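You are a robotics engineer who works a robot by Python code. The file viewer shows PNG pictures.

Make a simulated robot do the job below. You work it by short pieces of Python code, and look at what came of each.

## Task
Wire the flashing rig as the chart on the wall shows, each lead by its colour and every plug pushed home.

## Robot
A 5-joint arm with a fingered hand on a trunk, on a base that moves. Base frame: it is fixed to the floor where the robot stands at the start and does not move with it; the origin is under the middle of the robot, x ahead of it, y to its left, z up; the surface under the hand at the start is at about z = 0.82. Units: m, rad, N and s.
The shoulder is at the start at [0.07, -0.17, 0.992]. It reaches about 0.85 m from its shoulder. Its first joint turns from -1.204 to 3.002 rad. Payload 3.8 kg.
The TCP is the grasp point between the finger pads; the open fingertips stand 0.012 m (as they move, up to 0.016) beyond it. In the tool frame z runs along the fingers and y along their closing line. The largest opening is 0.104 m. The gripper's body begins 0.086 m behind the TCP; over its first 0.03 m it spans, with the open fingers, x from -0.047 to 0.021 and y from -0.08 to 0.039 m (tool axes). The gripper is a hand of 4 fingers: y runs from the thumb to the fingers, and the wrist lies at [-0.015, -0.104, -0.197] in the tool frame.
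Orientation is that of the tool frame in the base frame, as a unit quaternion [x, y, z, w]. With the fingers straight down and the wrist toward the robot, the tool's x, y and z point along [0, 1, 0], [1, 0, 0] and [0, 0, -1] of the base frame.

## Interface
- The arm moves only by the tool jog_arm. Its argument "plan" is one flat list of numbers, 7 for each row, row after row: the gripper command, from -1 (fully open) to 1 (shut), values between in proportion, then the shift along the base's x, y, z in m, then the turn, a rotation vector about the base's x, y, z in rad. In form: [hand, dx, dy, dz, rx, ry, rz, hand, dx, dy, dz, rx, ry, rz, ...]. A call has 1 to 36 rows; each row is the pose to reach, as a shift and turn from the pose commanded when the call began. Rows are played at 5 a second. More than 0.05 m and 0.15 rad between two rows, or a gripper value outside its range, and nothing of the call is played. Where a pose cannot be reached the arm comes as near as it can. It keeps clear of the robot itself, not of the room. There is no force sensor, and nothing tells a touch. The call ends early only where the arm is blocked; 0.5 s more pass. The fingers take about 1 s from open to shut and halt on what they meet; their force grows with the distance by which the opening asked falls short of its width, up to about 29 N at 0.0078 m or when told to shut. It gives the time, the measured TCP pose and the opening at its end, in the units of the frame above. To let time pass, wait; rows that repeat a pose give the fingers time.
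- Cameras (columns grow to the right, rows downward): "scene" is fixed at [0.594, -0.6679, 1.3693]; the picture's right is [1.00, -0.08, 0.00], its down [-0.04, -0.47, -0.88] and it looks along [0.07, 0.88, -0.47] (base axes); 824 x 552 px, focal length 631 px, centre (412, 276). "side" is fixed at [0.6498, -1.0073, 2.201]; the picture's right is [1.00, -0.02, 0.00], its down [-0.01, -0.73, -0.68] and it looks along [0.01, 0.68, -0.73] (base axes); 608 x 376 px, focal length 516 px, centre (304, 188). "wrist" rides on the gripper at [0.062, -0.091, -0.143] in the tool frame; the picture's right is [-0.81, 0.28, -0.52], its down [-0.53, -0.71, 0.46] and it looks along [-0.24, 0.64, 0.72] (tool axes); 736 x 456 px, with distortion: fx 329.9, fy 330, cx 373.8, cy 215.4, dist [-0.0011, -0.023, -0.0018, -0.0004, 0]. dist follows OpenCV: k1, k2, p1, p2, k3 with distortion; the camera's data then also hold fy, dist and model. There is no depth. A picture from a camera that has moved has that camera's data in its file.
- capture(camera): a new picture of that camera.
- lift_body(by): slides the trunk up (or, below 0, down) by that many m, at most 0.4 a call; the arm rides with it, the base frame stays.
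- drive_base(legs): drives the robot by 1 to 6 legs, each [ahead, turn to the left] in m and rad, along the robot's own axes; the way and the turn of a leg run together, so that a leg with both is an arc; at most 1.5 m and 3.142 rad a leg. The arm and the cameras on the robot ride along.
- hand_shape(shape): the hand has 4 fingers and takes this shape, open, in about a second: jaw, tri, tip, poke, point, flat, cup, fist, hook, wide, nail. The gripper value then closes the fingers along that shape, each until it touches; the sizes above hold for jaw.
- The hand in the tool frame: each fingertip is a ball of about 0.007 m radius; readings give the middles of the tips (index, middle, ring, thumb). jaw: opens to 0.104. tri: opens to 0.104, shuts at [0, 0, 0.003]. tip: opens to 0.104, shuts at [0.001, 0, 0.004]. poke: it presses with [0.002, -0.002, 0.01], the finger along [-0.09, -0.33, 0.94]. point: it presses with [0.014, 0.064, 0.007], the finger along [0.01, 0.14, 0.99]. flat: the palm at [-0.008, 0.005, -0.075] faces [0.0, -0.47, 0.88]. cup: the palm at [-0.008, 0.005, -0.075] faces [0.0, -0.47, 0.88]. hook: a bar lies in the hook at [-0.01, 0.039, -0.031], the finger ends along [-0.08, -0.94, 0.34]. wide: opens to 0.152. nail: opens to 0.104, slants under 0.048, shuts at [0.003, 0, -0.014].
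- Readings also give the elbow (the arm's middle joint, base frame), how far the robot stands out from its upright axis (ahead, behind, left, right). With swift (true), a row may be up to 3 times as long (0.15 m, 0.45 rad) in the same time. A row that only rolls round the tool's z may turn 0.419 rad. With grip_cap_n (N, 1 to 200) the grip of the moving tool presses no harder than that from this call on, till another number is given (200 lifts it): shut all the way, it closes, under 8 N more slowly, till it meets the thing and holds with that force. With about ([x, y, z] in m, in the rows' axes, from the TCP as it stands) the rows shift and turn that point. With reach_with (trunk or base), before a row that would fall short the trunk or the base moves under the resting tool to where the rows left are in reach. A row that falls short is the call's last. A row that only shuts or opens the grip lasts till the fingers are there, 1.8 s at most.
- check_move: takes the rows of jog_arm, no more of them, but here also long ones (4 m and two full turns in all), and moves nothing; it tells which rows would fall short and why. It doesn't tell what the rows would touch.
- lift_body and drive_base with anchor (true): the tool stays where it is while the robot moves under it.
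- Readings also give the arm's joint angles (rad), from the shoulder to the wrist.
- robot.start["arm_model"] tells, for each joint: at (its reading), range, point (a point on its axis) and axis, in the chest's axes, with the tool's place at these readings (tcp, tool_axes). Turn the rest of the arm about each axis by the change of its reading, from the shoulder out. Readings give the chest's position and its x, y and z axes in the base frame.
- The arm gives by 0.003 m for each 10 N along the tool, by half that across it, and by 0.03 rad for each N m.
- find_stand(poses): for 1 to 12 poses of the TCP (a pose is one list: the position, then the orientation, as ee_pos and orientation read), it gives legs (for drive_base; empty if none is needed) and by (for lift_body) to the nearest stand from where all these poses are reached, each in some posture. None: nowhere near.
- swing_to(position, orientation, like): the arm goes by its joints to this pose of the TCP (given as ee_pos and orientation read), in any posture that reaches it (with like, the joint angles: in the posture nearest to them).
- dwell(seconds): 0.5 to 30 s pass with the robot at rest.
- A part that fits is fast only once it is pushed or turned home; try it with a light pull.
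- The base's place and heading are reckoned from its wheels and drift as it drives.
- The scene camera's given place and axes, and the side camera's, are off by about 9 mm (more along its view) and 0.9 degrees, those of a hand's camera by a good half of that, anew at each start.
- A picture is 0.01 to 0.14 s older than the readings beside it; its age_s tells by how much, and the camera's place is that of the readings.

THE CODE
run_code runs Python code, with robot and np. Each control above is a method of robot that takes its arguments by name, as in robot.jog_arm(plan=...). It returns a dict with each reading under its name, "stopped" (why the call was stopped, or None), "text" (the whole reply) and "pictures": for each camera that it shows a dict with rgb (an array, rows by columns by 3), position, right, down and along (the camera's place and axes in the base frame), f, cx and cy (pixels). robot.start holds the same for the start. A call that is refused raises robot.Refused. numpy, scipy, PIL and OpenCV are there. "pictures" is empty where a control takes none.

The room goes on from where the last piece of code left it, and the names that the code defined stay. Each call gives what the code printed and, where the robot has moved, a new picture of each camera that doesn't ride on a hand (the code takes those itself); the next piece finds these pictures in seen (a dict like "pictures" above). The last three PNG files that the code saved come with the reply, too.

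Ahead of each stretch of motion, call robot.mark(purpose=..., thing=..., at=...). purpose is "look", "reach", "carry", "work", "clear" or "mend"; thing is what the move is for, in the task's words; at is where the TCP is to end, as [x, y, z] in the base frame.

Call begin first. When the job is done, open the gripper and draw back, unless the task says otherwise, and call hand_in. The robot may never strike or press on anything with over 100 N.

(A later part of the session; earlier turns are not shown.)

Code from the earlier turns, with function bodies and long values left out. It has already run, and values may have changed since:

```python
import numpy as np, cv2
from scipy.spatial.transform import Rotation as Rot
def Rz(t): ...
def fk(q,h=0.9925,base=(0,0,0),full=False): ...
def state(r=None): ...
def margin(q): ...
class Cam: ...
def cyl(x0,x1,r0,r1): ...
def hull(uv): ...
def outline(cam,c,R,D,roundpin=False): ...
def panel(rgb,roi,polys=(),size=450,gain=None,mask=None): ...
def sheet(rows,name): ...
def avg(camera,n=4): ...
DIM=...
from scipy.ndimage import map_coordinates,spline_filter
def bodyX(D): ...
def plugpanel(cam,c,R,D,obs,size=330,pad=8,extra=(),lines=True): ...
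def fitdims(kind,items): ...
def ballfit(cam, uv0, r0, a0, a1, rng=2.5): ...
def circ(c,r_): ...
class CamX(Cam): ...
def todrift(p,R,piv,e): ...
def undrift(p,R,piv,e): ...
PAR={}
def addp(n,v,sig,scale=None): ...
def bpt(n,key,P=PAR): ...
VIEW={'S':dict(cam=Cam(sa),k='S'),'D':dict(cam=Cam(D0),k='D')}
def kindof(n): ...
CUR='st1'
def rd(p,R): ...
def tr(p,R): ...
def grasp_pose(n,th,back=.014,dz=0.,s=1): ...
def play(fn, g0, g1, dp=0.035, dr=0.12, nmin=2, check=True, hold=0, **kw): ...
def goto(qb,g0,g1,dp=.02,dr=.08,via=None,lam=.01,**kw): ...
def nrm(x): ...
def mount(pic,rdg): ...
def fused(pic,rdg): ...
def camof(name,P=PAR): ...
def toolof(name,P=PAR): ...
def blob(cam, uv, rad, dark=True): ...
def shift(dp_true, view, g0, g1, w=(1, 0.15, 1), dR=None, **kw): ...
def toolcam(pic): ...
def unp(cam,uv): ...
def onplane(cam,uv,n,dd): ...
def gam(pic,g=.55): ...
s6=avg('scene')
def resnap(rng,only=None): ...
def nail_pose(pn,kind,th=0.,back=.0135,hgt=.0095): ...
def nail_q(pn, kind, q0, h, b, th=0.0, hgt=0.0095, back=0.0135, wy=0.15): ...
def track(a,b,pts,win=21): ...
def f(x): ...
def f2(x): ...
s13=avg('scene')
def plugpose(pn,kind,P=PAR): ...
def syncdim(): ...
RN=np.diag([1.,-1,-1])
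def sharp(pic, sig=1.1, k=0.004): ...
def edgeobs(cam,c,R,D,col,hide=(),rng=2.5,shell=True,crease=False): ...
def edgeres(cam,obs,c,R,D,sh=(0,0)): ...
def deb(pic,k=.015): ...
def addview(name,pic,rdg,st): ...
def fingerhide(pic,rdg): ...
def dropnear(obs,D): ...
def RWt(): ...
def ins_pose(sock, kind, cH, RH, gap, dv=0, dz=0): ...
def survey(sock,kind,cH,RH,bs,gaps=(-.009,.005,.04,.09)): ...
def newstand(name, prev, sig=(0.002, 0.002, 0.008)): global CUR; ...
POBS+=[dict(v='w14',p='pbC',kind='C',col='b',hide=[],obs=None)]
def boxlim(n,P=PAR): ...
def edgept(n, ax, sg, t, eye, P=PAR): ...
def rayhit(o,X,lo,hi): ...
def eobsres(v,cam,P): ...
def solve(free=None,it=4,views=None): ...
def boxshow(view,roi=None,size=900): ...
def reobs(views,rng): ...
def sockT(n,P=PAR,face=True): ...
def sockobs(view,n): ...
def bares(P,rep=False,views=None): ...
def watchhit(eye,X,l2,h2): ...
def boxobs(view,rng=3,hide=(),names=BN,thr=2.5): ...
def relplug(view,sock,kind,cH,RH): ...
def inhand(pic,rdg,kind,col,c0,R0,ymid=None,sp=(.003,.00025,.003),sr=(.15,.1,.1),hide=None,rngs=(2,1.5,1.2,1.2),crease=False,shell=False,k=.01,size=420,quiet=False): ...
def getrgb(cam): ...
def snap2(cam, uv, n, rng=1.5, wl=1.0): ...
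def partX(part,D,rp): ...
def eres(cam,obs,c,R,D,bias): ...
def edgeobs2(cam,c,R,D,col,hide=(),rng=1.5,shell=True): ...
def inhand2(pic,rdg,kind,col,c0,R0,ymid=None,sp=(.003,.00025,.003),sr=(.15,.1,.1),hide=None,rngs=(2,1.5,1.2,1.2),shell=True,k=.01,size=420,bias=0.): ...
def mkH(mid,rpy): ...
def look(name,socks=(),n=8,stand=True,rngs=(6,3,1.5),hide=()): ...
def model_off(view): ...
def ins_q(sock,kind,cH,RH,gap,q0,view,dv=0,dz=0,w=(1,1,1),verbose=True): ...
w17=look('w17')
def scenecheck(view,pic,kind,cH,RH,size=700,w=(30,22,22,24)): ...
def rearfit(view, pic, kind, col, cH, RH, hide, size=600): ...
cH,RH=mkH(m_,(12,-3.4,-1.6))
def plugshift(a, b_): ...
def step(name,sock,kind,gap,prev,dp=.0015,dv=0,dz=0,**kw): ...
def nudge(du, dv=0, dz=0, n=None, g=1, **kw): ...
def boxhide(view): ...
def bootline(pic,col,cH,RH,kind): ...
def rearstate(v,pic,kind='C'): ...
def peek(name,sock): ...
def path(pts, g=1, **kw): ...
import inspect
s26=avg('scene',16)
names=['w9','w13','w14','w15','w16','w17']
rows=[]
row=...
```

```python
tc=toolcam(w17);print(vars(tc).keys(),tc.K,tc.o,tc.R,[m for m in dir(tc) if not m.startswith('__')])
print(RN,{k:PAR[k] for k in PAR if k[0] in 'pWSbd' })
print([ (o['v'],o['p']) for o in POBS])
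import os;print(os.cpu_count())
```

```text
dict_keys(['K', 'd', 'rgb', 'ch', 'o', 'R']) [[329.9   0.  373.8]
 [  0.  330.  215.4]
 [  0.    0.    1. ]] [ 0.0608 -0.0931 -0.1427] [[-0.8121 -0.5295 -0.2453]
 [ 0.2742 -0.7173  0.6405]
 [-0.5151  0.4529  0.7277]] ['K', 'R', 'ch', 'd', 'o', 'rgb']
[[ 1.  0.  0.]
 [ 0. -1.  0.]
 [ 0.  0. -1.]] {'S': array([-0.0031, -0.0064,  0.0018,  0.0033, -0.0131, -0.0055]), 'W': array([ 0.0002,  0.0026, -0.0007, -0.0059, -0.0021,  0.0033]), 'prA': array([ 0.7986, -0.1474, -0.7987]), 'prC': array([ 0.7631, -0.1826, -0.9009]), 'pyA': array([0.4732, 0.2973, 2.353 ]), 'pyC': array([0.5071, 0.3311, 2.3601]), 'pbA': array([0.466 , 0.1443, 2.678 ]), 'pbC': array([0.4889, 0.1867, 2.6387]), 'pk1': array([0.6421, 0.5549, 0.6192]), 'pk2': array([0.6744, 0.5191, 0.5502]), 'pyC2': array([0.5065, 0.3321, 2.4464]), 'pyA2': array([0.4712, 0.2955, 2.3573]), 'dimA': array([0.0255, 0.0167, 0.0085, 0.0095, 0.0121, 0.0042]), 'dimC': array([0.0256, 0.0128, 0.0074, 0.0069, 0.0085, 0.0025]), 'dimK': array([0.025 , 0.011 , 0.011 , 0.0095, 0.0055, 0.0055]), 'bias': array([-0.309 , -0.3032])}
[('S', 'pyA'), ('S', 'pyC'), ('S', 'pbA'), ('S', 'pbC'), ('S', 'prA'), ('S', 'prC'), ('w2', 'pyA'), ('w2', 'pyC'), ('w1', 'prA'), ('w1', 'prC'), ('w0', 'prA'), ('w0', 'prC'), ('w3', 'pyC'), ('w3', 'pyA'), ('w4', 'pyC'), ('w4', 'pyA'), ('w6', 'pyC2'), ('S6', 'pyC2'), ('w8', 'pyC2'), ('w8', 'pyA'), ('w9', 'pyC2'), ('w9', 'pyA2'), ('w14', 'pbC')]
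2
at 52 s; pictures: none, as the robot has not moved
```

```python
import time
def rays(cam,roi,ss=3):
    us=roi[0]+(np.arange((roi[2]-roi[0])*ss)+.5)/ss-.5;vs=roi[1]+(np.arange((roi[3]-roi[1])*ss)+.5)/ss-.5
    U,V=np.meshgrid(us,vs);n=cv2.undistortPoints(np.stack([U,V],-1).reshape(-1,1,2),cam.K,np.array(cam.d,float) if cam.d is not None else None).reshape(-1,2)
    d=np.c_[n,np.ones(len(n))]@cam.R.T;return (d/np.linalg.norm(d,axis=1,keepdims=True)).astype(np.float32),U.shape
def castbox(o,d,c,half,r,rx=None):
    # o,d in mm in the plug frame; returns signed miss distance, normal, point. rx: rounding along x scaled (stadium with flat ends)
    sx=np.array([1. if rx is None else r/rx,1,1],np.float32);o_=((o-c)*sx).astype(np.float32);d_=d*sx;d_=d_/np.linalg.norm(d_,axis=1,keepdims=True);a=np.maximum(np.array(half)*sx-r,1e-3).astype(np.float32)
    t0=-(d_@o_);P0=o_+t0[:,None]*d_;Rb=np.linalg.norm(a)+r+.6;N=len(d);dm=np.full(N,9.,np.float32);nn=np.zeros((N,3),np.float32);pp=np.zeros((N,3),np.float32)
    with np.errstate(divide='ignore',invalid='ignore'):
        b_=a+r+.6*sx;t1=(-b_-P0)/d_;t2=(b_-P0)/d_;lo=np.minimum(t1,t2).max(1);hi=np.maximum(t1,t2).min(1)
    k=np.where(hi>lo)[0];P0=P0[k];D=d_[k];lo=lo[k];hi=hi[k];ts=lo.copy()
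    ex=lambda t: (lambda P: P-np.clip(P,-a,a))(P0+t[:,None]*D)
    for _ in range(13):
        m=(lo+hi)/2;g=(ex(m)*D).sum(1)>=0;hi=np.where(g,m,hi);lo=np.where(g,lo,m)
    e=ex(lo);dist=np.linalg.norm(e,axis=1);nrm=e/np.maximum(dist,1e-6)[:,None];t=ts
    for _ in range(7):
        e=ex(t);f=np.maximum(np.linalg.norm(e,axis=1),1e-6);sl=np.minimum((e*D).sum(1)/f,-1e-3);t=np.minimum(t+(f-r)/-sl,lo)
    hit=dist<r;t=np.where(hit,t,lo);e=ex(t);n2=e/np.maximum(np.linalg.norm(e,axis=1),1e-6)[:,None]*sx
    dm[k]=(dist-r)/np.maximum(np.linalg.norm(nrm*sx,axis=1),1);nn[k]=n2/np.maximum(np.linalg.norm(n2,axis=1),1e-6)[:,None];pp[k]=(P0+t[:,None]*D)/sx/np.array(half)
    dm[k[dist<1e-4]]=-r
    return dm,nn,pp
def castboot(o,d,x0,x1,r0,r1):
    dy=d[:,1:];t=-(dy@o[1:])/(dy**2).sum(1);P=o+t[:,None]*d;s=(P[:,0]-x0)/(x1-x0);rr=r0+(r1-r0)*np.clip(s,0,1);sg=(P[:,1]*d[:,2]-P[:,2]*d[:,1])/np.linalg.norm(dy,axis=1)
    dm=np.abs(sg)-rr;dm=np.where((s<-.3)|(s>1.),9,dm);return dm,np.clip(sg/rr,-1,1),s
GEO={'C':dict(L=25.6,W=12.8,H=7.4,r=1.2,l=6.9,w=8.5,h=2.5,rs=.6,b0=3.3,b1=2.7,sig=1.1),'A':dict(L=25.5,W=16.7,H=8.5,r=1.2,l=9.5,w=12.1,h=4.2,rs=.4,b0=3.3,b1=2.7,sig=1.1)}
class Syn:
    def __init__(s,cam,rgb,roi,hide,gamma=1.,M=np.eye(3),bgord=3,ss=3,keep=None):
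        s.cam=cam;s.roi=roi=np.array(roi).astype(int);s.ss=ss;s.d,s.sh=rays(cam,roi,ss);H,W=roi[3]-roi[1],roi[2]-roi[0];s.hw=(H,W)
        s.raw=rgb[roi[1]:roi[3],roi[0]:roi[2]].astype(np.float32);s.gamma=gamma;s.M=np.array(M,float);s.Y=(255*(s.raw/255)**gamma).reshape(-1,3)@s.M.T
        m=np.ones((H*4,W*4),np.uint8)
        for pl in hide: cv2.fillPoly(m,[np.round(((np.array(pl)-roi[:2]+.5)*4-.5)).astype(np.int32)],0)
        m=cv2.resize(m*255,(W,H),interpolation=cv2.INTER_AREA)>250;m[:3]=m[-3:]=False;m[:,:3]=m[:,-3:]=False
        if keep is not None:
            k=np.zeros((H,W),np.uint8);cv2.fillPoly(k,[np.round(np.array(keep)-roi[:2]).astype(np.int32)],1);m&=cv2.dilate(k,cv2.getStructuringElement(cv2.MORPH_ELLIPSE,(13,13)))>0
        s.m=m.ravel();V,U=np.mgrid[-1:1:s.sh[0]*1j,-1:1:s.sh[1]*1j];s.BG=np.stack([(U**i*V**j).ravel() for i in range(bgord+1) for j in range(bgord+1-i)],1).astype(np.float32);s.w=np.ones(s.m.sum())
    def basis(s,c,R,G):
        o=(R.T@(s.cam.o-c)*1e3).astype(np.float32);d=s.d@R.astype(np.float32);px=np.linalg.norm(o+[10,0,0])/s.cam.K[0,0]/s.ss*1.3;al=lambda dm: np.clip(.5-dm/px,0,1).astype(np.float32)
        dm,n,p=castbox(o,d,np.array([-G['L']/2,0,0]),[G['L']/2,G['W']/2,G['H']/2],G['r']);ab=al(dm);nx,ny,nz=n.T;x,y,z=p.T;one=np.ones_like(x);top=np.clip(nz,0,1)**2;sd=ny**2
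        Fb=np.stack([one,nx,ny,nz,nx*nx,sd,ny*nz,nx*nz,nx*ny,top*x,top*x*x,top*x**3,top*y,top*x*y,top*y*y,top*x*x*y,sd*x,sd*x*x,sd*x**3,sd*z],1)
        if G.get('round'): dm,n,p=castbox(o,d,np.array([G['l']/2,0,0]),[G['l']/2,G['w']/2,G['w']/2],G['w']/2,.15)
        else: dm,n,p=castbox(o,d,np.array([G['l']/2,0,0]),[G['l']/2,G['w']/2,G['h']/2],G['rs'],.15)
        as_=al(dm);nx,ny,nz=n.T;x,y,z=p.T;top=np.clip(nz,0,1)**2;sd=ny**2
        Fs=np.stack([one,nx,sd,ny*nz,top*x,top*y,top*x*x,top*x*y,top*y*y,sd*x],1)
        dm,sg,ss_=castboot(o,d,-G['L'],-G['L']-9.5,G['b0'],G['b1']);at=al(dm);ss_=np.clip(ss_,0,1);Ft=np.stack([one,sg,sg*sg,ss_],1)
        if o[0]>-G['L']/2: ws=as_;wb=ab*(1-as_);wt=at*(1-ab)*(1-as_)
        else: wt=at*(ss_>0);wb=ab*(1-wt);ws=as_*(1-ab)*(1-wt)
        w0=1-ws-wb-wt;B=np.concatenate([Fb*wb[:,None],Fs*ws[:,None],Ft*wt[:,None],s.BG*w0[:,None]],1).reshape(*s.sh,-1).astype(np.float32)
        B=B.reshape(s.hw[0],s.ss,s.hw[1],s.ss,-1).mean((1,3));sg_=np.sqrt(max(G['sig']**2-1/12,.05));k=cv2.getGaussianKernel(9,sg_)
        return cv2.sepFilter2D(B,-1,k,k).reshape(s.hw[0]*s.hw[1],-1).astype(float)
    def res(s,c,R,G,full=False):
        B=s.basis(c,R,G);A=B[s.m]*s.w[:,None];Y=s.Y[s.m]*s.w[:,None];lam=np.full(B.shape[1],.02);lam[[0,20,30,34]]=1e-5
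        co=np.linalg.solve(A.T@A+np.diag(lam),A.T@Y)
        return (B@co) if full else (A@co-Y)
    def show(s,c,R,G,size=300):
        P=s.res(c,R,G,True);E=(s.Y-P)*s.m[:,None];H,W=s.hw;f=lambda x: cv2.resize(np.clip(x,0,255).astype(np.uint8).reshape(H,W,3),(int(W*size/H),size),interpolation=cv2.INTER_CUBIC)
        if P.shape[1]==3: Mi=np.linalg.inv(s.M).T;P=255*(np.clip(P@Mi,0,255)/255)**(1/s.gamma);E=E@Mi
        else: P=np.repeat(P[:,:1],3,1);E=np.repeat(E[:,:1],3,1)
        g=235/np.percentile(s.raw,99.5);return [f(s.raw*g),f(P*g*(.5+.5*s.m[:,None])),f(128+E*8*g)]
PIVM=np.array([-.013,0,0])
def synfit(syns,poses,G,free=(),shared=False,prior=None,it=6,rob=4.,verbose=True,frames=None,gsd=None):
    # poses: list of (c,R); each gets a 6-vector (mm of the middle, deg about plug axes); prior: (mean6,sd6) or a list of them
    G=dict(G);n=1 if shared else len(poses);x=np.r_[np.zeros(6*n),[G[k] for k in free]];x0=x.copy();sd=np.r_[np.tile([3,3,3,15,8,8.],n),[(gsd or {}).get(k,1.) for k in free]]
    if prior is not None:
        pl=prior if isinstance(prior,list) else [prior]*n
        for i,(m_,s_) in enumerate(pl): x0[6*i:6*i+6]=m_;sd[6*i:6*i+6]=s_
    def un(x,i):
        j=0 if shared else i;c0,R0=poses[j];R=R0@Rot.from_rotvec(np.radians(x[6*j+3:6*j+6])).as_matrix();c=c0+R0@PIVM+x[6*j:6*j+3]*1e-3-R@PIVM
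        if frames: c,R=frames[i][0]+frames[i][1]@c,frames[i][1]@R
        return c,R,dict(G,**dict(zip(free,x[6*n:])))
    hs=np.r_[np.tile([.06,.06,.06,.5,.3,.3],n),[.04]*len(free)]
    for k in range(it):
        H=np.diag(1/sd**2);g=(x-x0)/sd**2;rm=[]
        for i,sy in enumerate(syns):
            if k>1: sy.w=np.ones(sy.m.sum());e=sy.res(*un(x,i));en=np.sqrt((e**2).mean(1));sy.w=1/np.sqrt(1+(en/(rob*np.median(en)))**2)
            e=sy.res(*un(x,i)).ravel();rm.append(np.sqrt(np.mean(e**2)));j=0 if shared else i;idx=[a for a in list(range(6*j,6*j+6))+list(range(6*n,len(x))) if sd[a]>1e-3]
            J=np.stack([(sy.res(*un(x+np.eye(len(x))[a]*hs[a],i)).ravel()-e)/hs[a] for a in idx],1);s2=(rm[-1]*5)**2
            H[np.ix_(idx,idx)]+=J.T@J/s2;g[idx]+=J.T@e/s2
        x=x-np.linalg.solve(H,g)
    sg=np.sqrt(np.diag(np.linalg.inv(H)));out=[]
    for i in range(n):
        c0,R0=poses[i];R=R0@Rot.from_rotvec(np.radians(x[6*i+3:6*i+6])).as_matrix();c=c0+R0@PIVM+x[6*i:6*i+3]*1e-3-R@PIVM;out.append((c,R))
        if verbose: print('mid',((c+R@PIVM)*1e3).round(2),'tip',((c+R[:,0]*G['l']*1e-3)*1e3).round(2),'rpy',np.degrees(Rot.from_matrix(RN.T@R).as_rotvec()).round(1),'sd',sg[6*i:6*i+6].round(2),'rms',np.round(rm if shared else rm[i],2))
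    G2=un(x,0)[2]
    if free and verbose: print({k:(round(G2[k],2),round(s_,2)) for k,s_ in zip(free,sg[6*n:])})
    return out,G2
def handsyn(n,c,R,kind,gamma=1.,M=np.eye(3),grow=2.5,extra=(),box=True,bgord=3):
    pic=VIEW[n]['pic'] if 'pic' in VIEW[n] else globals()[n];tc=toolcam(pic);D=DIM[kind];ol=np.concatenate(outline(tc,c,R,D,kind=='K')+[tc(c+cyl(-D[0],-D[0]-.006,.0033,.0029)@R.T)]);roi=np.r_[np.floor(ol.min(0))-9,np.ceil(ol.max(0))+9]
    gr=lambda pl: hull(np.concatenate([circ(p_,grow) for p_ in np.array(pl,float)]))
    hide=[gr(pl) for pl in fingerhide(pic,VIEW[n]['rd'])+(boxhide(n) if box else [])+list(extra)]
    ix=np.array(VIEW[n]['rd']['fingertips'][0]);hide.append(hull(np.r_[circ(tc(ix)[0],12+grow),circ(tc(ix+[0,.014,-.006])[0],13+grow)]))
    return Syn(tc,pic['rgb'],roi,hide,gamma,M,bgord,keep=hull(ol))
t0=time.time();rows=[]
for g_ in (1.,2.2):
    sy=handsyn('w17',cH,RH,'C',g_);out,G2=synfit([sy],[(cH,RH)],GEO['C'],free=('sig',),prior=(np.zeros(6),[3,.3,3,15,8,8]));rows.append(sy.show(*out[0],G2,420));print(time.time()-t0)
sheet(rows,'syn.png')
```

```text
mid [ 5.92 -0.45 -9.93] tip [ 25.77   0.28 -11.09] rpy [ 9.6 -3.5 -1.8] sd [0.09 0.16 0.23 0.87 0.39 0.4 ] rms 2.66
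{'sig': (np.float64(1.2), np.float64(0.05))}
7.349113464355469
mid [ 5.8  -0.26 -9.62] tip [ 25.64   0.34 -11.03] rpy [ 2.5 -4.1 -1.6] sd [0.08 0.14 0.2  1.02 0.35 0.32] rms 1.6
{'sig': (np.float64(1.07), np.float64(0.05))}
16.321152687072754
at 52 s; pictures: syn.png
```

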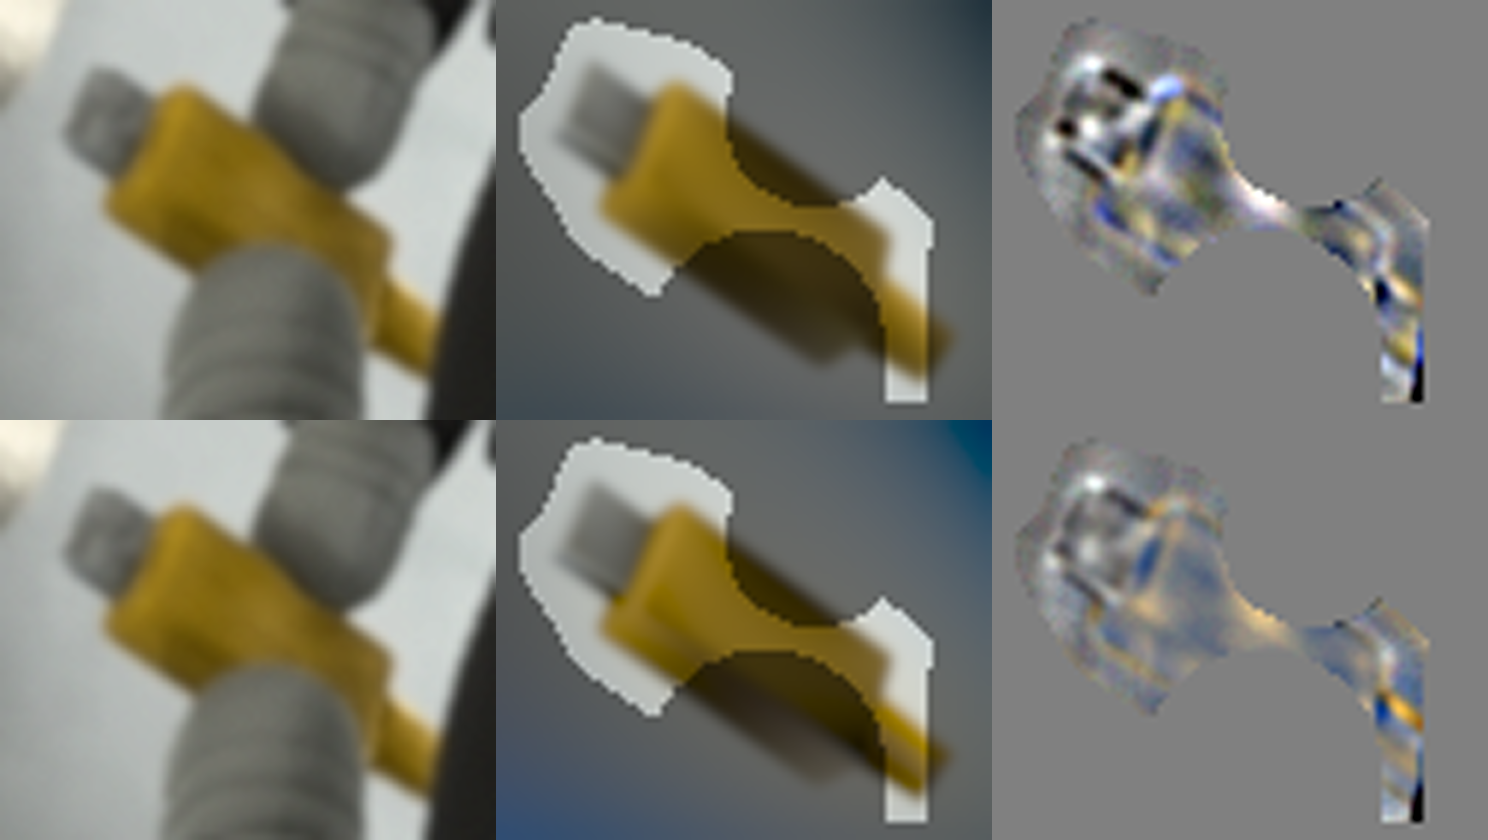

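```python
from scipy.optimize import least_squares
from scipy.special import erf
def edgefit(rgb,roi,ch=1):
    V,U=np.mgrid[roi[1]:roi[3],roi[0]:roi[2]];I=rgb[roi[1]:roi[3],roi[0]:roi[2],ch].astype(float);U=U-U.mean();V=V-V.mean();out=[]
    gy,gx=np.gradient(I);a0=np.arctan2(gy.sum(),gx.sum())
    for g_ in (.7,1,1.4,1.8,2.2,2.6):
        def mod(x):
            n=U*np.cos(x[0])+V*np.sin(x[0]);t=-U*np.sin(x[0])+V*np.cos(x[0]);d=n-x[1]-x[2]*t*t;a=.5+.5*erf(d/x[3]/2**.5)
            return (np.abs(x[4]+x[6]*t+x[8]*d)**g_*(1-a)+np.abs(x[5]+x[7]*t+x[9]*d)**g_*a)**(1/g_),d
        f=lambda x: ((mod(x)[0]-I)*(np.abs(mod(x0)[1])<6)).ravel()
        x0=np.r_[a0,0,0,1.1,I.min(),I.max(),0,0,0,0];r=least_squares(f,x0);x0=r.x;r=least_squares(f,x0);out.append((g_,round(np.sqrt(np.mean(r.fun**2)),2),round(r.x[3],2),round(r.x[1],2)))
    print(roi,r.x[4:6].round(),[tuple(float(v) for v in o) for o in out])
w=avg('wrist',24)
edgefit(w['rgb'],[406,250,422,268]);edgefit(w['rgb'],[462,338,484,360]);edgefit(w['rgb'],[575,340,597,362]);edgefit(w['rgb'],[246,350,264,372]);edgefit(w17['rgb'],[404,255,420,273])
edgefit(w['rgb'],[60,265,80,285]);edgefit(w['rgb'],[600,365,622,387])
sheet([[panel(w['rgb'],r_,[],200) for r_ in ([406,250,422,268],[462,338,484,360],[575,340,597,362],[246,350,264,372],[60,265,80,285],[600,365,622,387])]],'e.png')
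```

```text
[406, 250, 422, 268] [ 28. 138.] [(0.7, 1.28, 1.15, -0.07), (1.0, 1.27, 1.12, 0.11), (1.4, 1.27, 1.07, 0.31), (1.8, 1.27, 1.03, 0.48), (2.2, 1.28, 0.99, 0.63), (2.6, 1.29, 0.96, 0.76)]
[462, 338, 484, 360] [129. 132.] [(0.7, 0.9, 5.57, -25.59), (1.0, 1.29, 6.56, -28.89), (1.4, 1.15, 5.88, -27.64), (1.8, 0.69, 0.95, -8.07), (2.2, 0.69, 0.9, -7.94), (2.6, 0.9, 0.12, -6.72)]
[575, 340, 597, 362] [40. 82.] [(0.7, 0.43, 535.19, 2398.67), (1.0, 0.44, 4.01, 15.01), (1.4, 0.28, 5.66, 4.62), (1.8, 0.0, 11.47, 35.9), (2.2, 0.0, 11.01, 33.64), (2.6, 0.0, 10.56, 31.76)]
[246, 350, 264, 372] [ 95. 129.] [(0.7, 4.28, 0.11, 1.07), (1.0, 4.28, 0.11, 1.07), (1.4, 2.62, 0.74, 2.73), (1.8, 2.62, 0.74, 2.76), (2.2, 2.62, 0.75, 2.79), (2.6, 2.62, 0.75, 2.81)]
[404, 255, 420, 273] [ 30. 140.] [(0.7, 1.47, 1.14, 0.01), (1.0, 1.46, 1.11, 0.18), (1.4, 1.47, 1.07, 0.37), (1.8, 1.47, 1.03, 0.54), (2.2, 1.47, 0.99, 0.68), (2.6, 1.48, 0.95, 0.81)]
[60, 265, 80, 285] [-15.  41.] [(0.7, 0.96, 18.07, 6.03), (1.0, 1.11, 10.47, 1.69), (1.4, 1.26, 5.76, -1.05), (1.8, 0.86, 0.79, -5.51), (2.2, 0.79, 0.82, -5.45), (2.6, 0.79, 0.83, -5.37)]
[600, 365, 622, 387] [ 73. -13.] [(0.7, 4.06, 5.53, 7.72), (1.0, 0.0, 22.43, 108.66), (1.4, 0.0, 23.84, 117.26), (1.8, 0.0, 10.83, 21.79), (2.2, 2.2, 2.92, 0.82), (2.6, 1.22, 2.68, 2.23)]
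at 52 s; pictures: e.png
```

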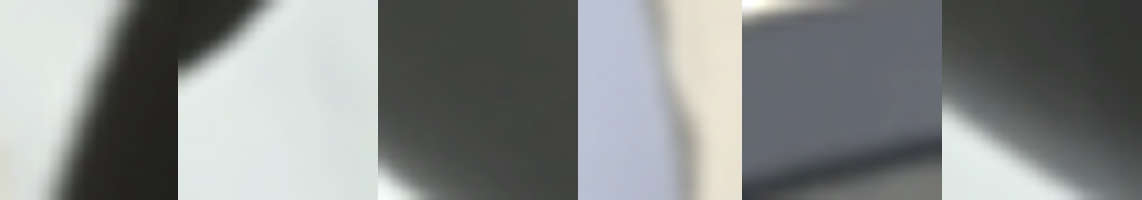

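```python
import matplotlib
matplotlib.use('Agg');import matplotlib.pyplot as plt
fig,ax=plt.subplots(2,4,figsize=(16,8))
for j,(n,roi_) in enumerate([('w13',[367,233,378,245]),('w13',[352,259,366,272]),('w14',[368,233,378,243]),('w9',[366,238,380,252])]):
    pic=VIEW[n]['pic'] if 'pic' in VIEW[n] else globals()[n];x=pic['rgb'][roi_[1]:roi_[3],roi_[0]:roi_[2]].reshape(-1,3)/255.
    ax[0,j].plot(x[:,0]*255,x[:,2]*255,'.');ax[0,j].set_title(n+' gamma space R vs B');ax[1,j].plot(x[:,0]**2.2,x[:,2]**2.2,'.');ax[1,j].set_title('linear')
plt.tight_layout();plt.savefig('e.png',dpi=80)
```

```text
Traceback (most recent call last):
  File "code80", line 1, in <module>
    import matplotlib
ModuleNotFoundError: No module named 'matplotlib'
at 52 s; pictures: none, as the robot has not moved
```

```python
def scat(x,y,t):
    im=np.full((380,380,3),255,np.uint8)
    for a,b in zip(x,y): cv2.circle(im,(int(15+350*(a-x.min())/np.ptp(x)),int(365-350*(b-y.min())/np.ptp(y))),2,(0,0,0),-1)
    cv2.putText(im,t,(120,20),0,.5,(255,0,0),1);cv2.rectangle(im,(0,0),(379,379),(0,0,255));return im
r1=[];r2=[]
for j,(n,roi_) in enumerate([('w13',[368,233,375,243]),('w13',[354,259,364,269]),('w14',[369,233,376,243]),('w9',[366,238,380,252])]):
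    pic=VIEW[n]['pic'] if 'pic' in VIEW[n] else globals()[n];x=pic['rgb'][roi_[1]:roi_[3],roi_[0]:roi_[2]].reshape(-1,3)/255.
    r1.append(scat(x[:,0],x[:,2],n+' gamma %s'%(np.r_[x[:,0].min(),x[:,0].max(),x[:,2].min(),x[:,2].max()]*255).astype(int)));r2.append(scat(x[:,0]**2.2,x[:,2]**2.2,'linear'))
sheet([r1,r2],'e.png')
```

```text
at 52 s; pictures: e.png
```

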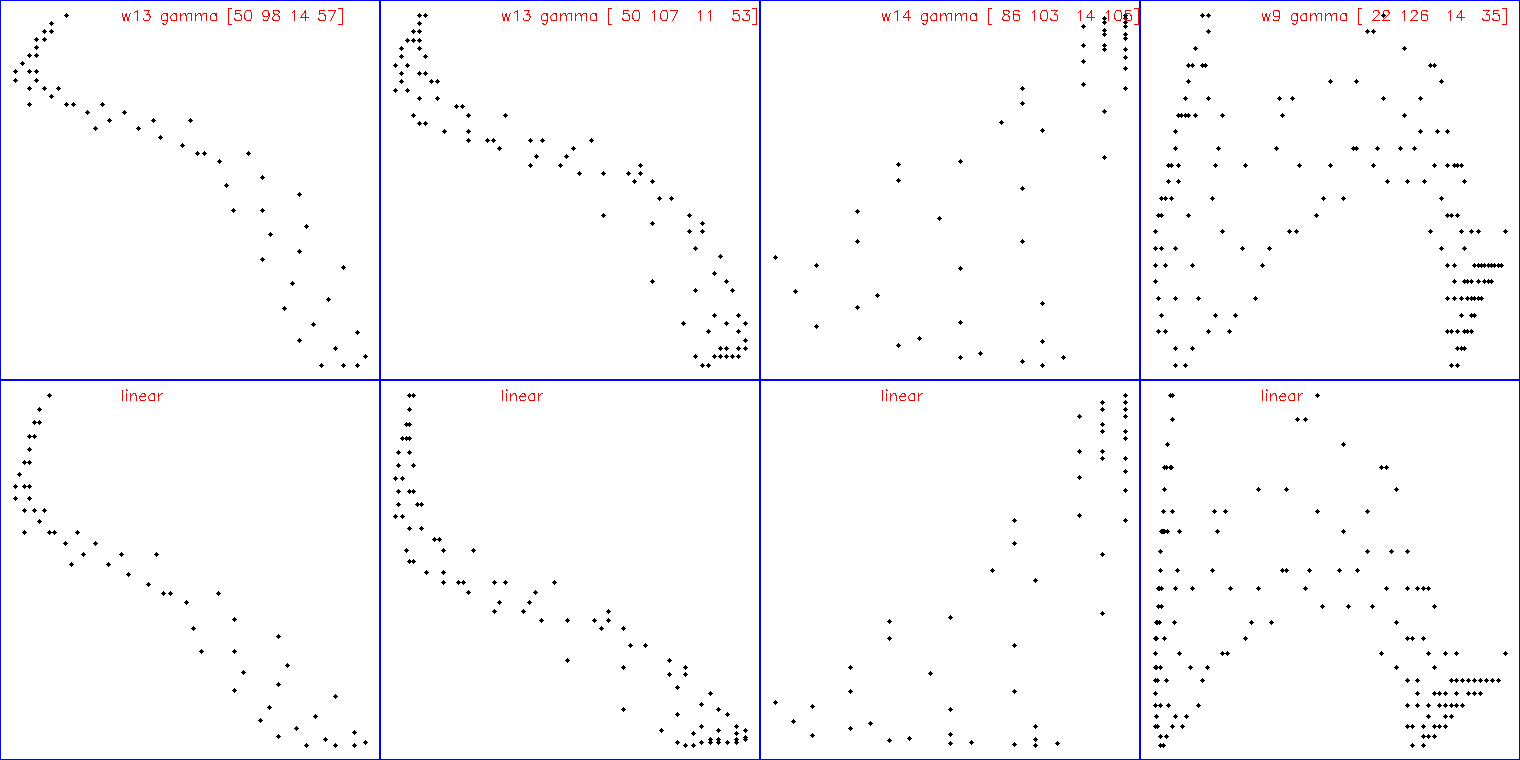

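```python
def benchsyn(o,gamma=2.2,M=None,grow=2.5):
    n=o['v'];cam=camof(n);c,R=plugpose(o['p'],o['kind']);D=DIM[o['kind']];ol=np.concatenate(outline(cam,c,R,D,o['kind']=='K')+[cam(c+cyl(-D[0],-D[0]-.003,.0033,.0029)@R.T)]);roi=np.r_[np.floor(ol.min(0))-9,np.ceil(ol.max(0))+9]
    pic=VIEW[n].get('pic') or globals()[n];gr=lambda pl: hull(np.concatenate([circ(p_,grow) for p_ in np.array(pl,float)]))
    M=M if M is not None else {'y':[[.5,.5,-1]],'r':[[1,-.5,-.5]],'b':[[-.5,-.5,1]],'k':[[.33,.33,.33]]}[o['col']]
    return Syn(cam,pic['rgb'],roi,[gr(pl) for pl in o['hide']],gamma,M,1,keep=hull(ol)),(c,R)
obs=[o for o in POBS if o['p'] in('pyC','pyC2') and o['v'] in('w3','w4','w6','w8','w9')]
for g_ in (2.2,):
    sp_=[benchsyn(o,g_) for o in obs];t0=time.time()
    out,Gb=synfit([a for a,b in sp_],[b for a,b in sp_],GEO['C'],free=('L','W','H','r','sig','b0'),prior=(np.zeros(6),[3,3,1e-4,1e-4,1e-4,8]),it=5);print(time.time()-t0)
sheet([sum([a.show(*o_,Gb,200) for (a,b),o_ in list(zip(sp_,out))[i:i+2]],[]) for i in range(0,len(out),2)],'syn.png')
for (a,b),o_,o in zip(sp_,out,obs): print(o['v'],(b[1].T@(a.cam.o-b[0])*1e3).round(),((o_[0]-b[0])*1e3).round(2))
```

```text
mid [516.29 322.29 825.22] tip [502.07 336.21 825.22] rpy [  68.  -166.7   -0. ] sd [0.1  0.1  0.   0.   0.   0.29] rms 0.41
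mid [516.2  322.45 825.22] tip [502.18 336.57 825.22] rpy [  69.2 -166.2   -0. ] sd [0.14 0.16 0.   0.   0.   0.36] rms 0.42
mid [516.24 324.14 825.22] tip [501.08 337.03 825.22] rpy [  62.1 -168.9   -0. ] sd [0.17 0.14 0.   0.   0.   0.21] rms 0.46
mid [516.4  323.95 825.22] tip [501.2  336.79 825.22] rpy [  61.8 -169.    -0. ] sd [0.13 0.14 0.   0.   0.   0.32] rms 0.47
mid [516.35 323.8  825.22] tip [500.95 336.41 825.22] rpy [  60.5 -169.5   -0. ] sd [0.12 0.13 0.   0.   0.   0.42] rms 0.61
{'L': (np.float64(24.95), np.float64(0.97)), 'W': (np.float64(13.11), np.float64(0.17)), 'H': (np.float64(7.31), np.float64(0.24)), 'r': (np.float64(2.0), np.float64(0.11)), 'sig': (np.float64(1.26), np.float64(0.03)), 'b0': (np.float64(3.3), np.float64(1.0))}
39.57011842727661
w3 [-31.  92. 165.] [-0.11  0.31  0.  ]
w4 [-34.  90. 162.] [-0.06  0.6   0.  ]
w6 [-27.  93. 223.] [-0.19  0.46  0.  ]
w8 [ 50.  90. 133.] [-0.06  0.24  0.  ]
w9 [ 49.  90. 129.] [-0.23 -0.07  0.  ]
at 52 s; pictures: syn.png
```

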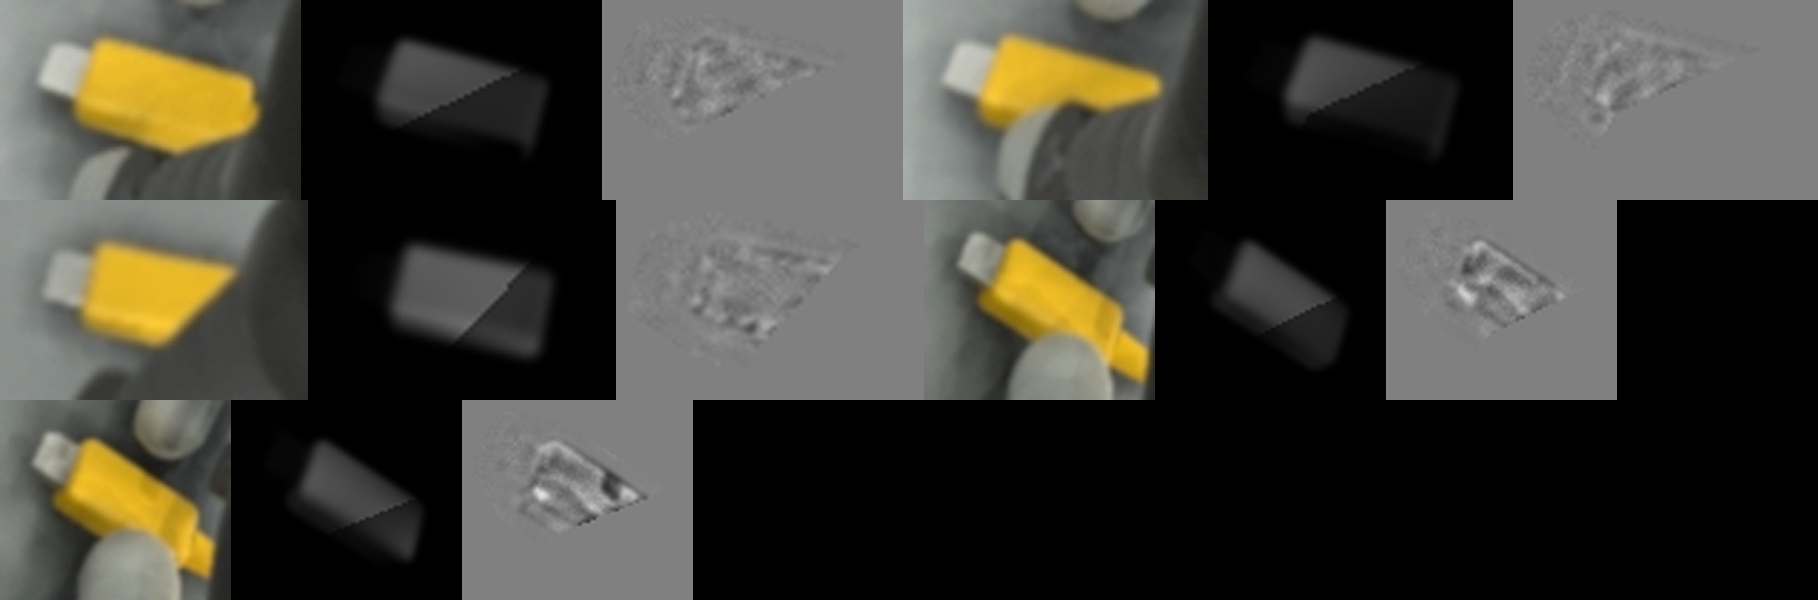

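```python
def chanM(rgb,pts_plug,pts_bg,gamma=2.2):
    lin=lambda P: np.median([(rgb[int(v),int(u)]/255.)**gamma for u,v in P],0);p=lin(pts_plug);b=lin(pts_bg);p/=np.linalg.norm(p);b/=np.linalg.norm(b)
    m1=b-p*(b@p);m2=p-b*(b@p);return np.array([m1/np.linalg.norm(m1),m2/np.linalg.norm(m2)])
def res2(s,c,R,G,full=False):
    # channel 0: blind to the plug's colour (silhouette); channel 1: blind to grey (shading of the plug)
    B=s.basis(c,R,G);A=B[s.m]*s.w[:,None];Y=s.Y[s.m]*s.w[:,None];AA=A.T@A;AY=A.T@Y;co=np.zeros((B.shape[1],2))
    l0=np.full(B.shape[1],.02);l0[1:20]=30;l0[[9,10,12]]=.3;l0[31:34]=30;l0[[0,20,30,34]]=1e-5
    l1=np.full(B.shape[1],.02);l1[4:9]=3;l1[21:30]=30;l1[35:]=3;l1[[0,20,30,34]]=1e-5
    for j,l in enumerate((l0,l1)): co[:,j]=np.linalg.solve(AA+np.diag(l),AY[:,j])
    return (B@co) if full else (A@co-Y)*s.cw
def show2(s,c,R,G,size=300):
    P=s.res(c,R,G,True);E=(s.Y-P)*s.m[:,None];H,W=s.hw;f=lambda x: cv2.resize(np.clip(x,0,255).astype(np.uint8).reshape(H,W,3),(int(W*size/H),size),interpolation=cv2.INTER_CUBIC);g=235/np.percentile(s.raw,99.5);r3=lambda x: np.repeat(x[:,None],3,1)
    return [f(s.raw*g*(.6+.4*s.m.reshape(H,W,1)))]+[f(r3(128+E[:,j]/np.percentile(s.Y[s.m,j],95)*800)) for j in (0,1)]
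class Syn2(Syn):
    res=res2;show=show2
def getpic(n): return VIEW[n].get('pic') or globals()[n]
def mksyn(cam,rgb,c,R,kind,hide,grow=2.5,bgord=3,cw=(1,1),boot=.006,ring=13):
    D=DIM[kind];ol=np.concatenate(outline(cam,c,R,D,kind=='K')+[cam(c+cyl(-D[0],-D[0]-boot,.0033,.0029)@R.T)]);roi=np.r_[np.floor(ol.min(0))-9,np.ceil(ol.max(0))+9]
    gr=lambda pl: hull(np.concatenate([circ(p_,grow) for p_ in np.array(pl,float)]))
    pp=cam(c+np.array([[-x,y,D[2]/2] for x in (.002,.003,.004,.005) for y in (-.003,0,.003)])@R.T);t=cam(c+R[:,0]*D[3])[0]-cam(c)[0];t/=np.linalg.norm(t);pb=[cam(c+R[:,0]*D[3])[0]+t*7+np.array([-t[1],t[0]])*k for k in range(-6,7,2)]
    s=Syn2(cam,rgb,roi,[gr(pl) for pl in hide],2.2,chanM(rgb,pp,pb),bgord,keep=hull(ol));s.cw=np.array(cw,float);return s
def fhide(n,cam=None):
    pic=getpic(n);tc=toolcam(pic);ix=np.array(VIEW[n]['rd']['fingertips'][0]) if VIEW[n].get('rd') else None
    return fingerhide(pic,VIEW[n]['rd'])+[hull(np.r_[circ(tc(ix)[0],12),circ(tc(ix+[0,.014,-.006])[0],13)])]
def hsyn(n,c,R,kind,extra=(),box=False,**kw):
    pic=getpic(n);return mksyn(toolcam(pic),pic['rgb'],c,R,kind,fhide(n)+(boxhide(n) if box else [])+list(extra),**kw)
c1,R1=mkH((5.8,-.3,-9.7),(3,-4,-1.6))
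G0=dict(GEO['C'],L=25.3,W=12.6,H=7.2,r=1.4,sig=1.07)
sys_=[hsyn(n,c1,R1,'C') for n in ('w15','w17')];t0=time.time()
out,G2=synfit(sys_,[(c1,R1)],G0,free=('L','W','H','r','l','w','h','rs','b0','sig'),shared=True,prior=(np.zeros(6),[3,.2,3,15,8,8]),it=6);print(time.time()-t0)
sheet([s_.show(*out[0],G2,400) for s_ in sys_],'syn.png')
```

```text
mid [  6.3   -0.55 -10.13] tip [ 26.14  -0.   -11.59] rpy [ 7.5 -4.3 -1.3] sd [0.07 0.1  0.14 1.5  0.47 0.41] rms [1.38 1.11]
{'L': (np.float64(26.28), np.float64(0.14)), 'W': (np.float64(13.17), np.float64(0.18)), 'H': (np.float64(8.86), np.float64(0.23)), 'r': (np.float64(2.27), np.float64(0.12)), 'l': (np.float64(5.56), np.float64(0.07)), 'w': (np.float64(8.7), np.float64(0.28)), 'h': (np.float64(4.52), np.float64(0.17)), 'rs': (np.float64(2.01), np.float64(0.27)), 'b0': (np.float64(3.78), np.float64(0.06)), 'sig': (np.float64(1.21), np.float64(0.03))}
40.1135458946228
at 52 s; pictures: syn.png
```

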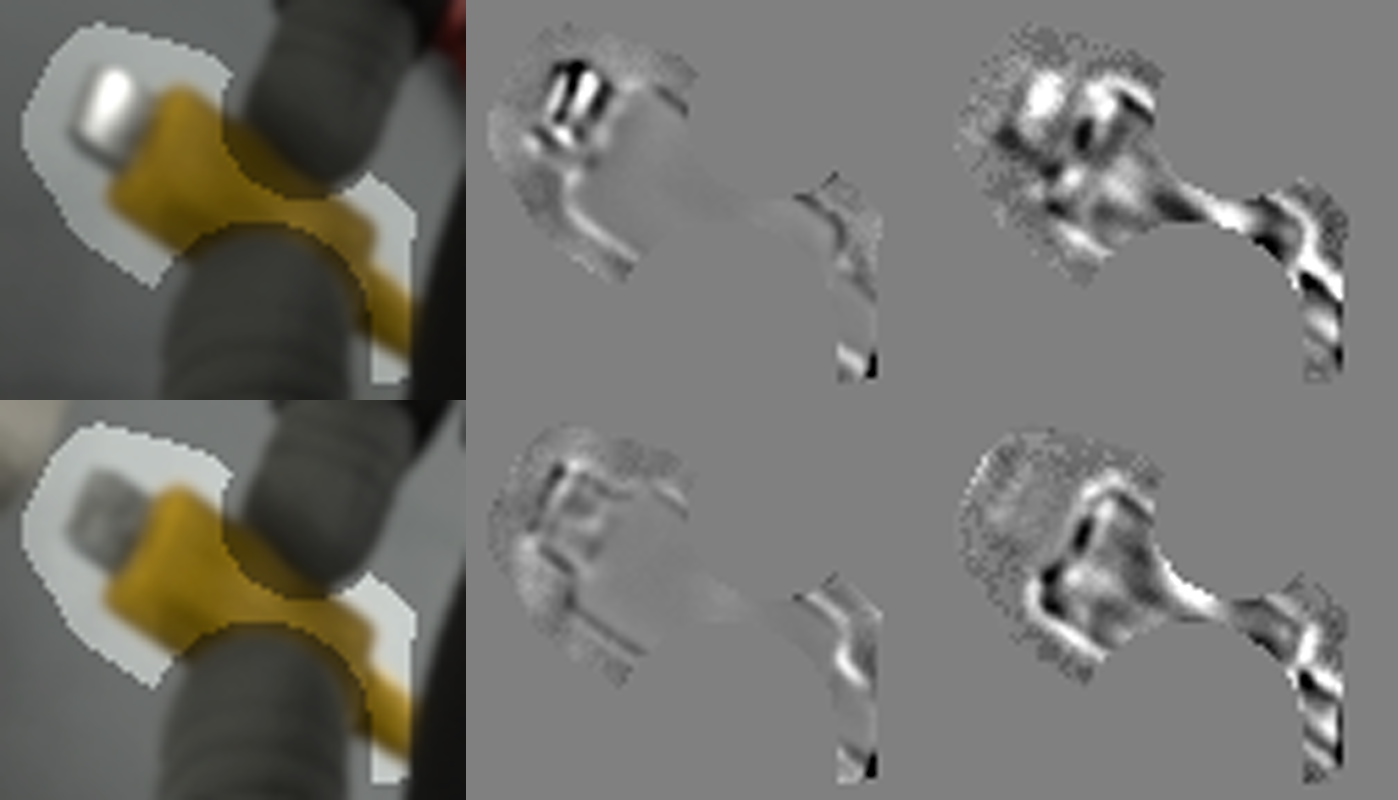

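```python
q,h,b=state();p0,R0=fk(q,h,b);tip=cH+RH[:,0]*DIM['C'][3];X0=p0+R0@tip;Qb=Rz(-PAR[CUR][2])@RWt()
def turnq(q,h,b,X,Rt,tip,w=(1,1,1),Q=None):
    # joints that keep the tip at X and come nearest to Rt, with weights about the bench axes
    from scipy.optimize import least_squares
    Q=Qb if Q is None else Q
    def f(q_):
        p,R=fk(q_,h,b);return np.r_[(p+R@tip-X)*300,Q.T@Rot.from_matrix(R@Rt.T).as_rotvec()*w]
    r=least_squares(f,q);p,R=fk(r.x,h,b);return r.x,np.degrees(Q.T@Rot.from_matrix(R@Rt.T).as_rotvec())
for dh in (0,-.03,.03,.06):
  for dth in (0,-.05,-.1):
    Rt=Rot.from_rotvec(Qb@np.radians([8,0,0])).as_matrix()@R0;b2=b+[0,0,dth]
    qn,e=turnq(q,h+dh,b2,X0,Rt,tip);print(dh,dth,qn.round(2),e.round(1),round(margin(qn),2))
```

```text
0 0 [ 0.4   0.82  0.62 -1.57  1.81] [-5.8  3.3 -2.3] 0.44
0 -0.05 [ 0.4   0.8   0.7  -1.58  1.81] [-3.5  1.5 -1.1] 0.43
0 -0.1 [ 0.41  0.77  0.76 -1.57  1.79] [-0.7  0.3 -0.2] 0.44
-0.03 0 [ 0.38  0.85  0.73 -1.7   1.8 ] [-8.1  4.3 -3. ] 0.31
-0.03 -0.05 [ 0.38  0.83  0.81 -1.7   1.79] [-5.6  2.4 -1.7] 0.31
-0.03 -0.1 [ 0.4   0.8   0.86 -1.69  1.77] [-2.7  1.  -0.7] 0.32
0.03 0 [ 0.45  0.8   0.47 -1.41  1.82] [-2.7  2.  -1.4] 0.43
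0.03 -0.05 [ 0.43  0.77  0.57 -1.43  1.81] [-0.9  0.5 -0.3] 0.53
0.03 -0.1 [ 0.45  0.74  0.62 -1.43  1.79] [ 1.6 -0.7  0.5] 0.58
0.06 0 [ 0.49  0.77  0.31 -1.21  1.82] [ 0.5 -0.6  0.4] 0.27
0.06 -0.05 [ 0.48  0.74  0.41 -1.24  1.82] [ 2.1 -1.5  1.1] 0.37
0.06 -0.1 [ 0.49  0.72  0.46 -1.25  1.79] [ 4.4 -2.4  1.7] 0.43
at 52 s; pictures: none, as the robot has not moved
```

```python
def bootoff(pic,c,R,kind,col,xs=(.0035,.009),mode='w'):
    cs=CamX(Cam(pic),PAR['S']);D=DIM[kind];x=np.linspace(-D[0]-xs[0],-D[0]-xs[1],8);ax=cs(c+np.c_[x,0*x,0*x]@R.T);t=ax[-1]-ax[0];t/=np.linalg.norm(t);n=np.array([-t[1],t[0]]);n=n if n[1]<0 else -n
    s_=np.linspace(-5,5,101);P=ax[:,None]+n*s_[None,:,None];im=pic['rgb'].astype(float)
    pr=np.stack([map_coordinates(im[...,i],[P[...,1],P[...,0]],order=3) for i in range(3)],-1).mean(0)
    ch={'y':(pr[:,0]+pr[:,1])/2-pr[:,2],'r':pr[:,0]-(pr[:,1]+pr[:,2])/2,'b':pr[:,2]-(pr[:,0]+pr[:,1])/2}[col];ch=ch-np.percentile(ch,10);w_=np.clip(ch/ch.max()-.25,0,.4)
    sat=ch/pr.sum(1);ws=np.clip(sat/sat.max()-.25,0,.4)
    return round((w_*s_).sum()/w_.sum(),2),round((ws*s_).sum()/ws.sum(),2),pr[::10].round().astype(int).T
for nm,pic,pn,kind,col in (('yC',s6,'pyC2','C','y'),('yA',s26,'pyA2','A','y'),('yA',s6,'pyA','A','y'),('bC',s26,'pbC','C','b'),('bA',s26,'pbA','A','b'),('rA',s26,'prA','A','r'),('rC',s26,'prC','C','r')):
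    print(nm,bootoff(pic,*plugpose(pn,kind),kind,col)[:2])
print(bootoff(s6,*plugpose('pyC2','C'),'C','y')[2])
for n in ('w15','w17','w18'):
    p,R=toolof(n);o=bootoff(globals()['s'+n[1:]],p+R@c1,R@R1,'C','y');print(n,'new model',o[:2],'old model',bootoff(globals()['s'+n[1:]],p+R@cH,R@RH,'C','y')[:2]);print(o[2])
cs=CamX(Cam(s6),PAR['S']);row=[]
for nm in ('d1','d2','d3','C'):
    X=sockT(nm);uv=cs(RWt()@X)[0];hw,hh=(.0047,.00175) if nm[0]=='d' else (.00655,.0027);pl=cs((X+np.array([[0,-hw,-hh],[0,hw,-hh],[0,hw,hh],[0,-hw,hh]]))@RWt().T);row.append(panel(s6['rgb'],np.r_[uv-8,uv+9].round().astype(int),[pl],300))
row2=[]
for n in ('w15','w17','w18'):
    row2.append(scenecheck(n,globals()['s'+n[1:]],'C',c1,R1,400,(34,20,16,26))[0])
sheet([row,row2],'e.png')
```

```text
yC (np.float64(0.12), np.float64(-0.07))
yA (np.float64(1.65), np.float64(1.16))
yA (np.float64(0.23), np.float64(0.05))
bC (np.float64(0.04), np.float64(-0.23))
bA (np.float64(0.2), np.float64(-0.12))
rA (np.float64(0.05), np.float64(-0.24))
rC (np.float64(0.12), np.float64(-0.1))
[[ 81  71  63  64 116 159 150 102  87  88  89]
 [ 86  76  64  58  99 137 131  93  88  93  96]
 [ 84  73  54  23  29  46  54  51  73  89  94]]
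w15 new model (np.float64(1.58), np.float64(1.58)) old model (np.float64(0.05), np.float64(0.05))
[[ 77  75  76  80  84 104 126 123 116  87  68]
 [ 83  81  81  83  79  89 104 101  98  78  68]
 [ 80  79  79  73  48  28  23  18  34  44  57]]
w17 new model (np.float64(1.57), np.float64(1.6)) old model (np.float64(0.1), np.float64(0.13))
[[ 70  71  74  72  85 117 136 139 140  86  64]
 [ 76  77  79  75  80 101 114 116 122  78  65]
 [ 73  75  76  65  47  34  24  24  51  40  52]]
w18 new model (np.float64(1.55), np.float64(1.62)) old model (np.float64(0.08), np.float64(0.15))
[[ 64  63  66  68  78 113 144 146 142  78  56]
 [ 69  68  70  68  70  96 121 121 123  70  57]
 [ 67  66  68  58  36  28  28  27  51  33  45]]
at 52 s; pictures: e.png
```

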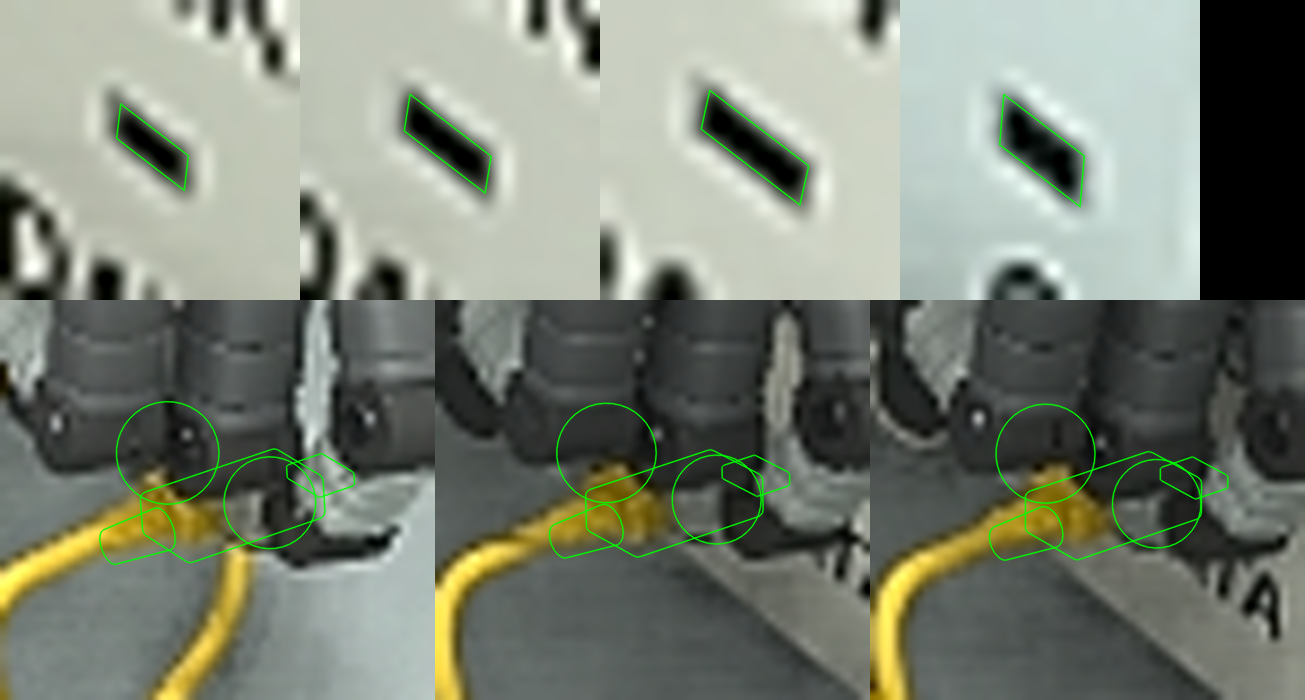

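```python
sy=hsyn('w13',c1,R1,'C',cw=(.3,1));out13,_=synfit([sy],[(cH,RH)],dict(GEO['C'],sig=1.15),prior=(np.zeros(6),[3,.5,3,15,8,8]),it=5)
ca,Ra=out13[0];row=scenecheck('w13',s13,'C',ca,Ra,500,(22,22,34,24))
sheet([row,sy.show(ca,Ra,dict(GEO['C'],sig=1.15),400)],'e.png')
p,R=toolof('w13');print(RWt().T@p,bootoff(s13,p+R@ca,R@Ra,'C','y')[:2])
```

```text
mid [  5.57  -1.44 -12.05] tip [ 25.46  -1.24 -12.5 ] rpy [ 8.2 -1.3 -0.5] sd [0.15 0.24 0.34 0.9  0.42 0.4 ] rms 0.45
[0.6062 0.094  0.8359] (np.float64(-0.0), np.float64(-0.1))
at 52 s; pictures: e.png
```

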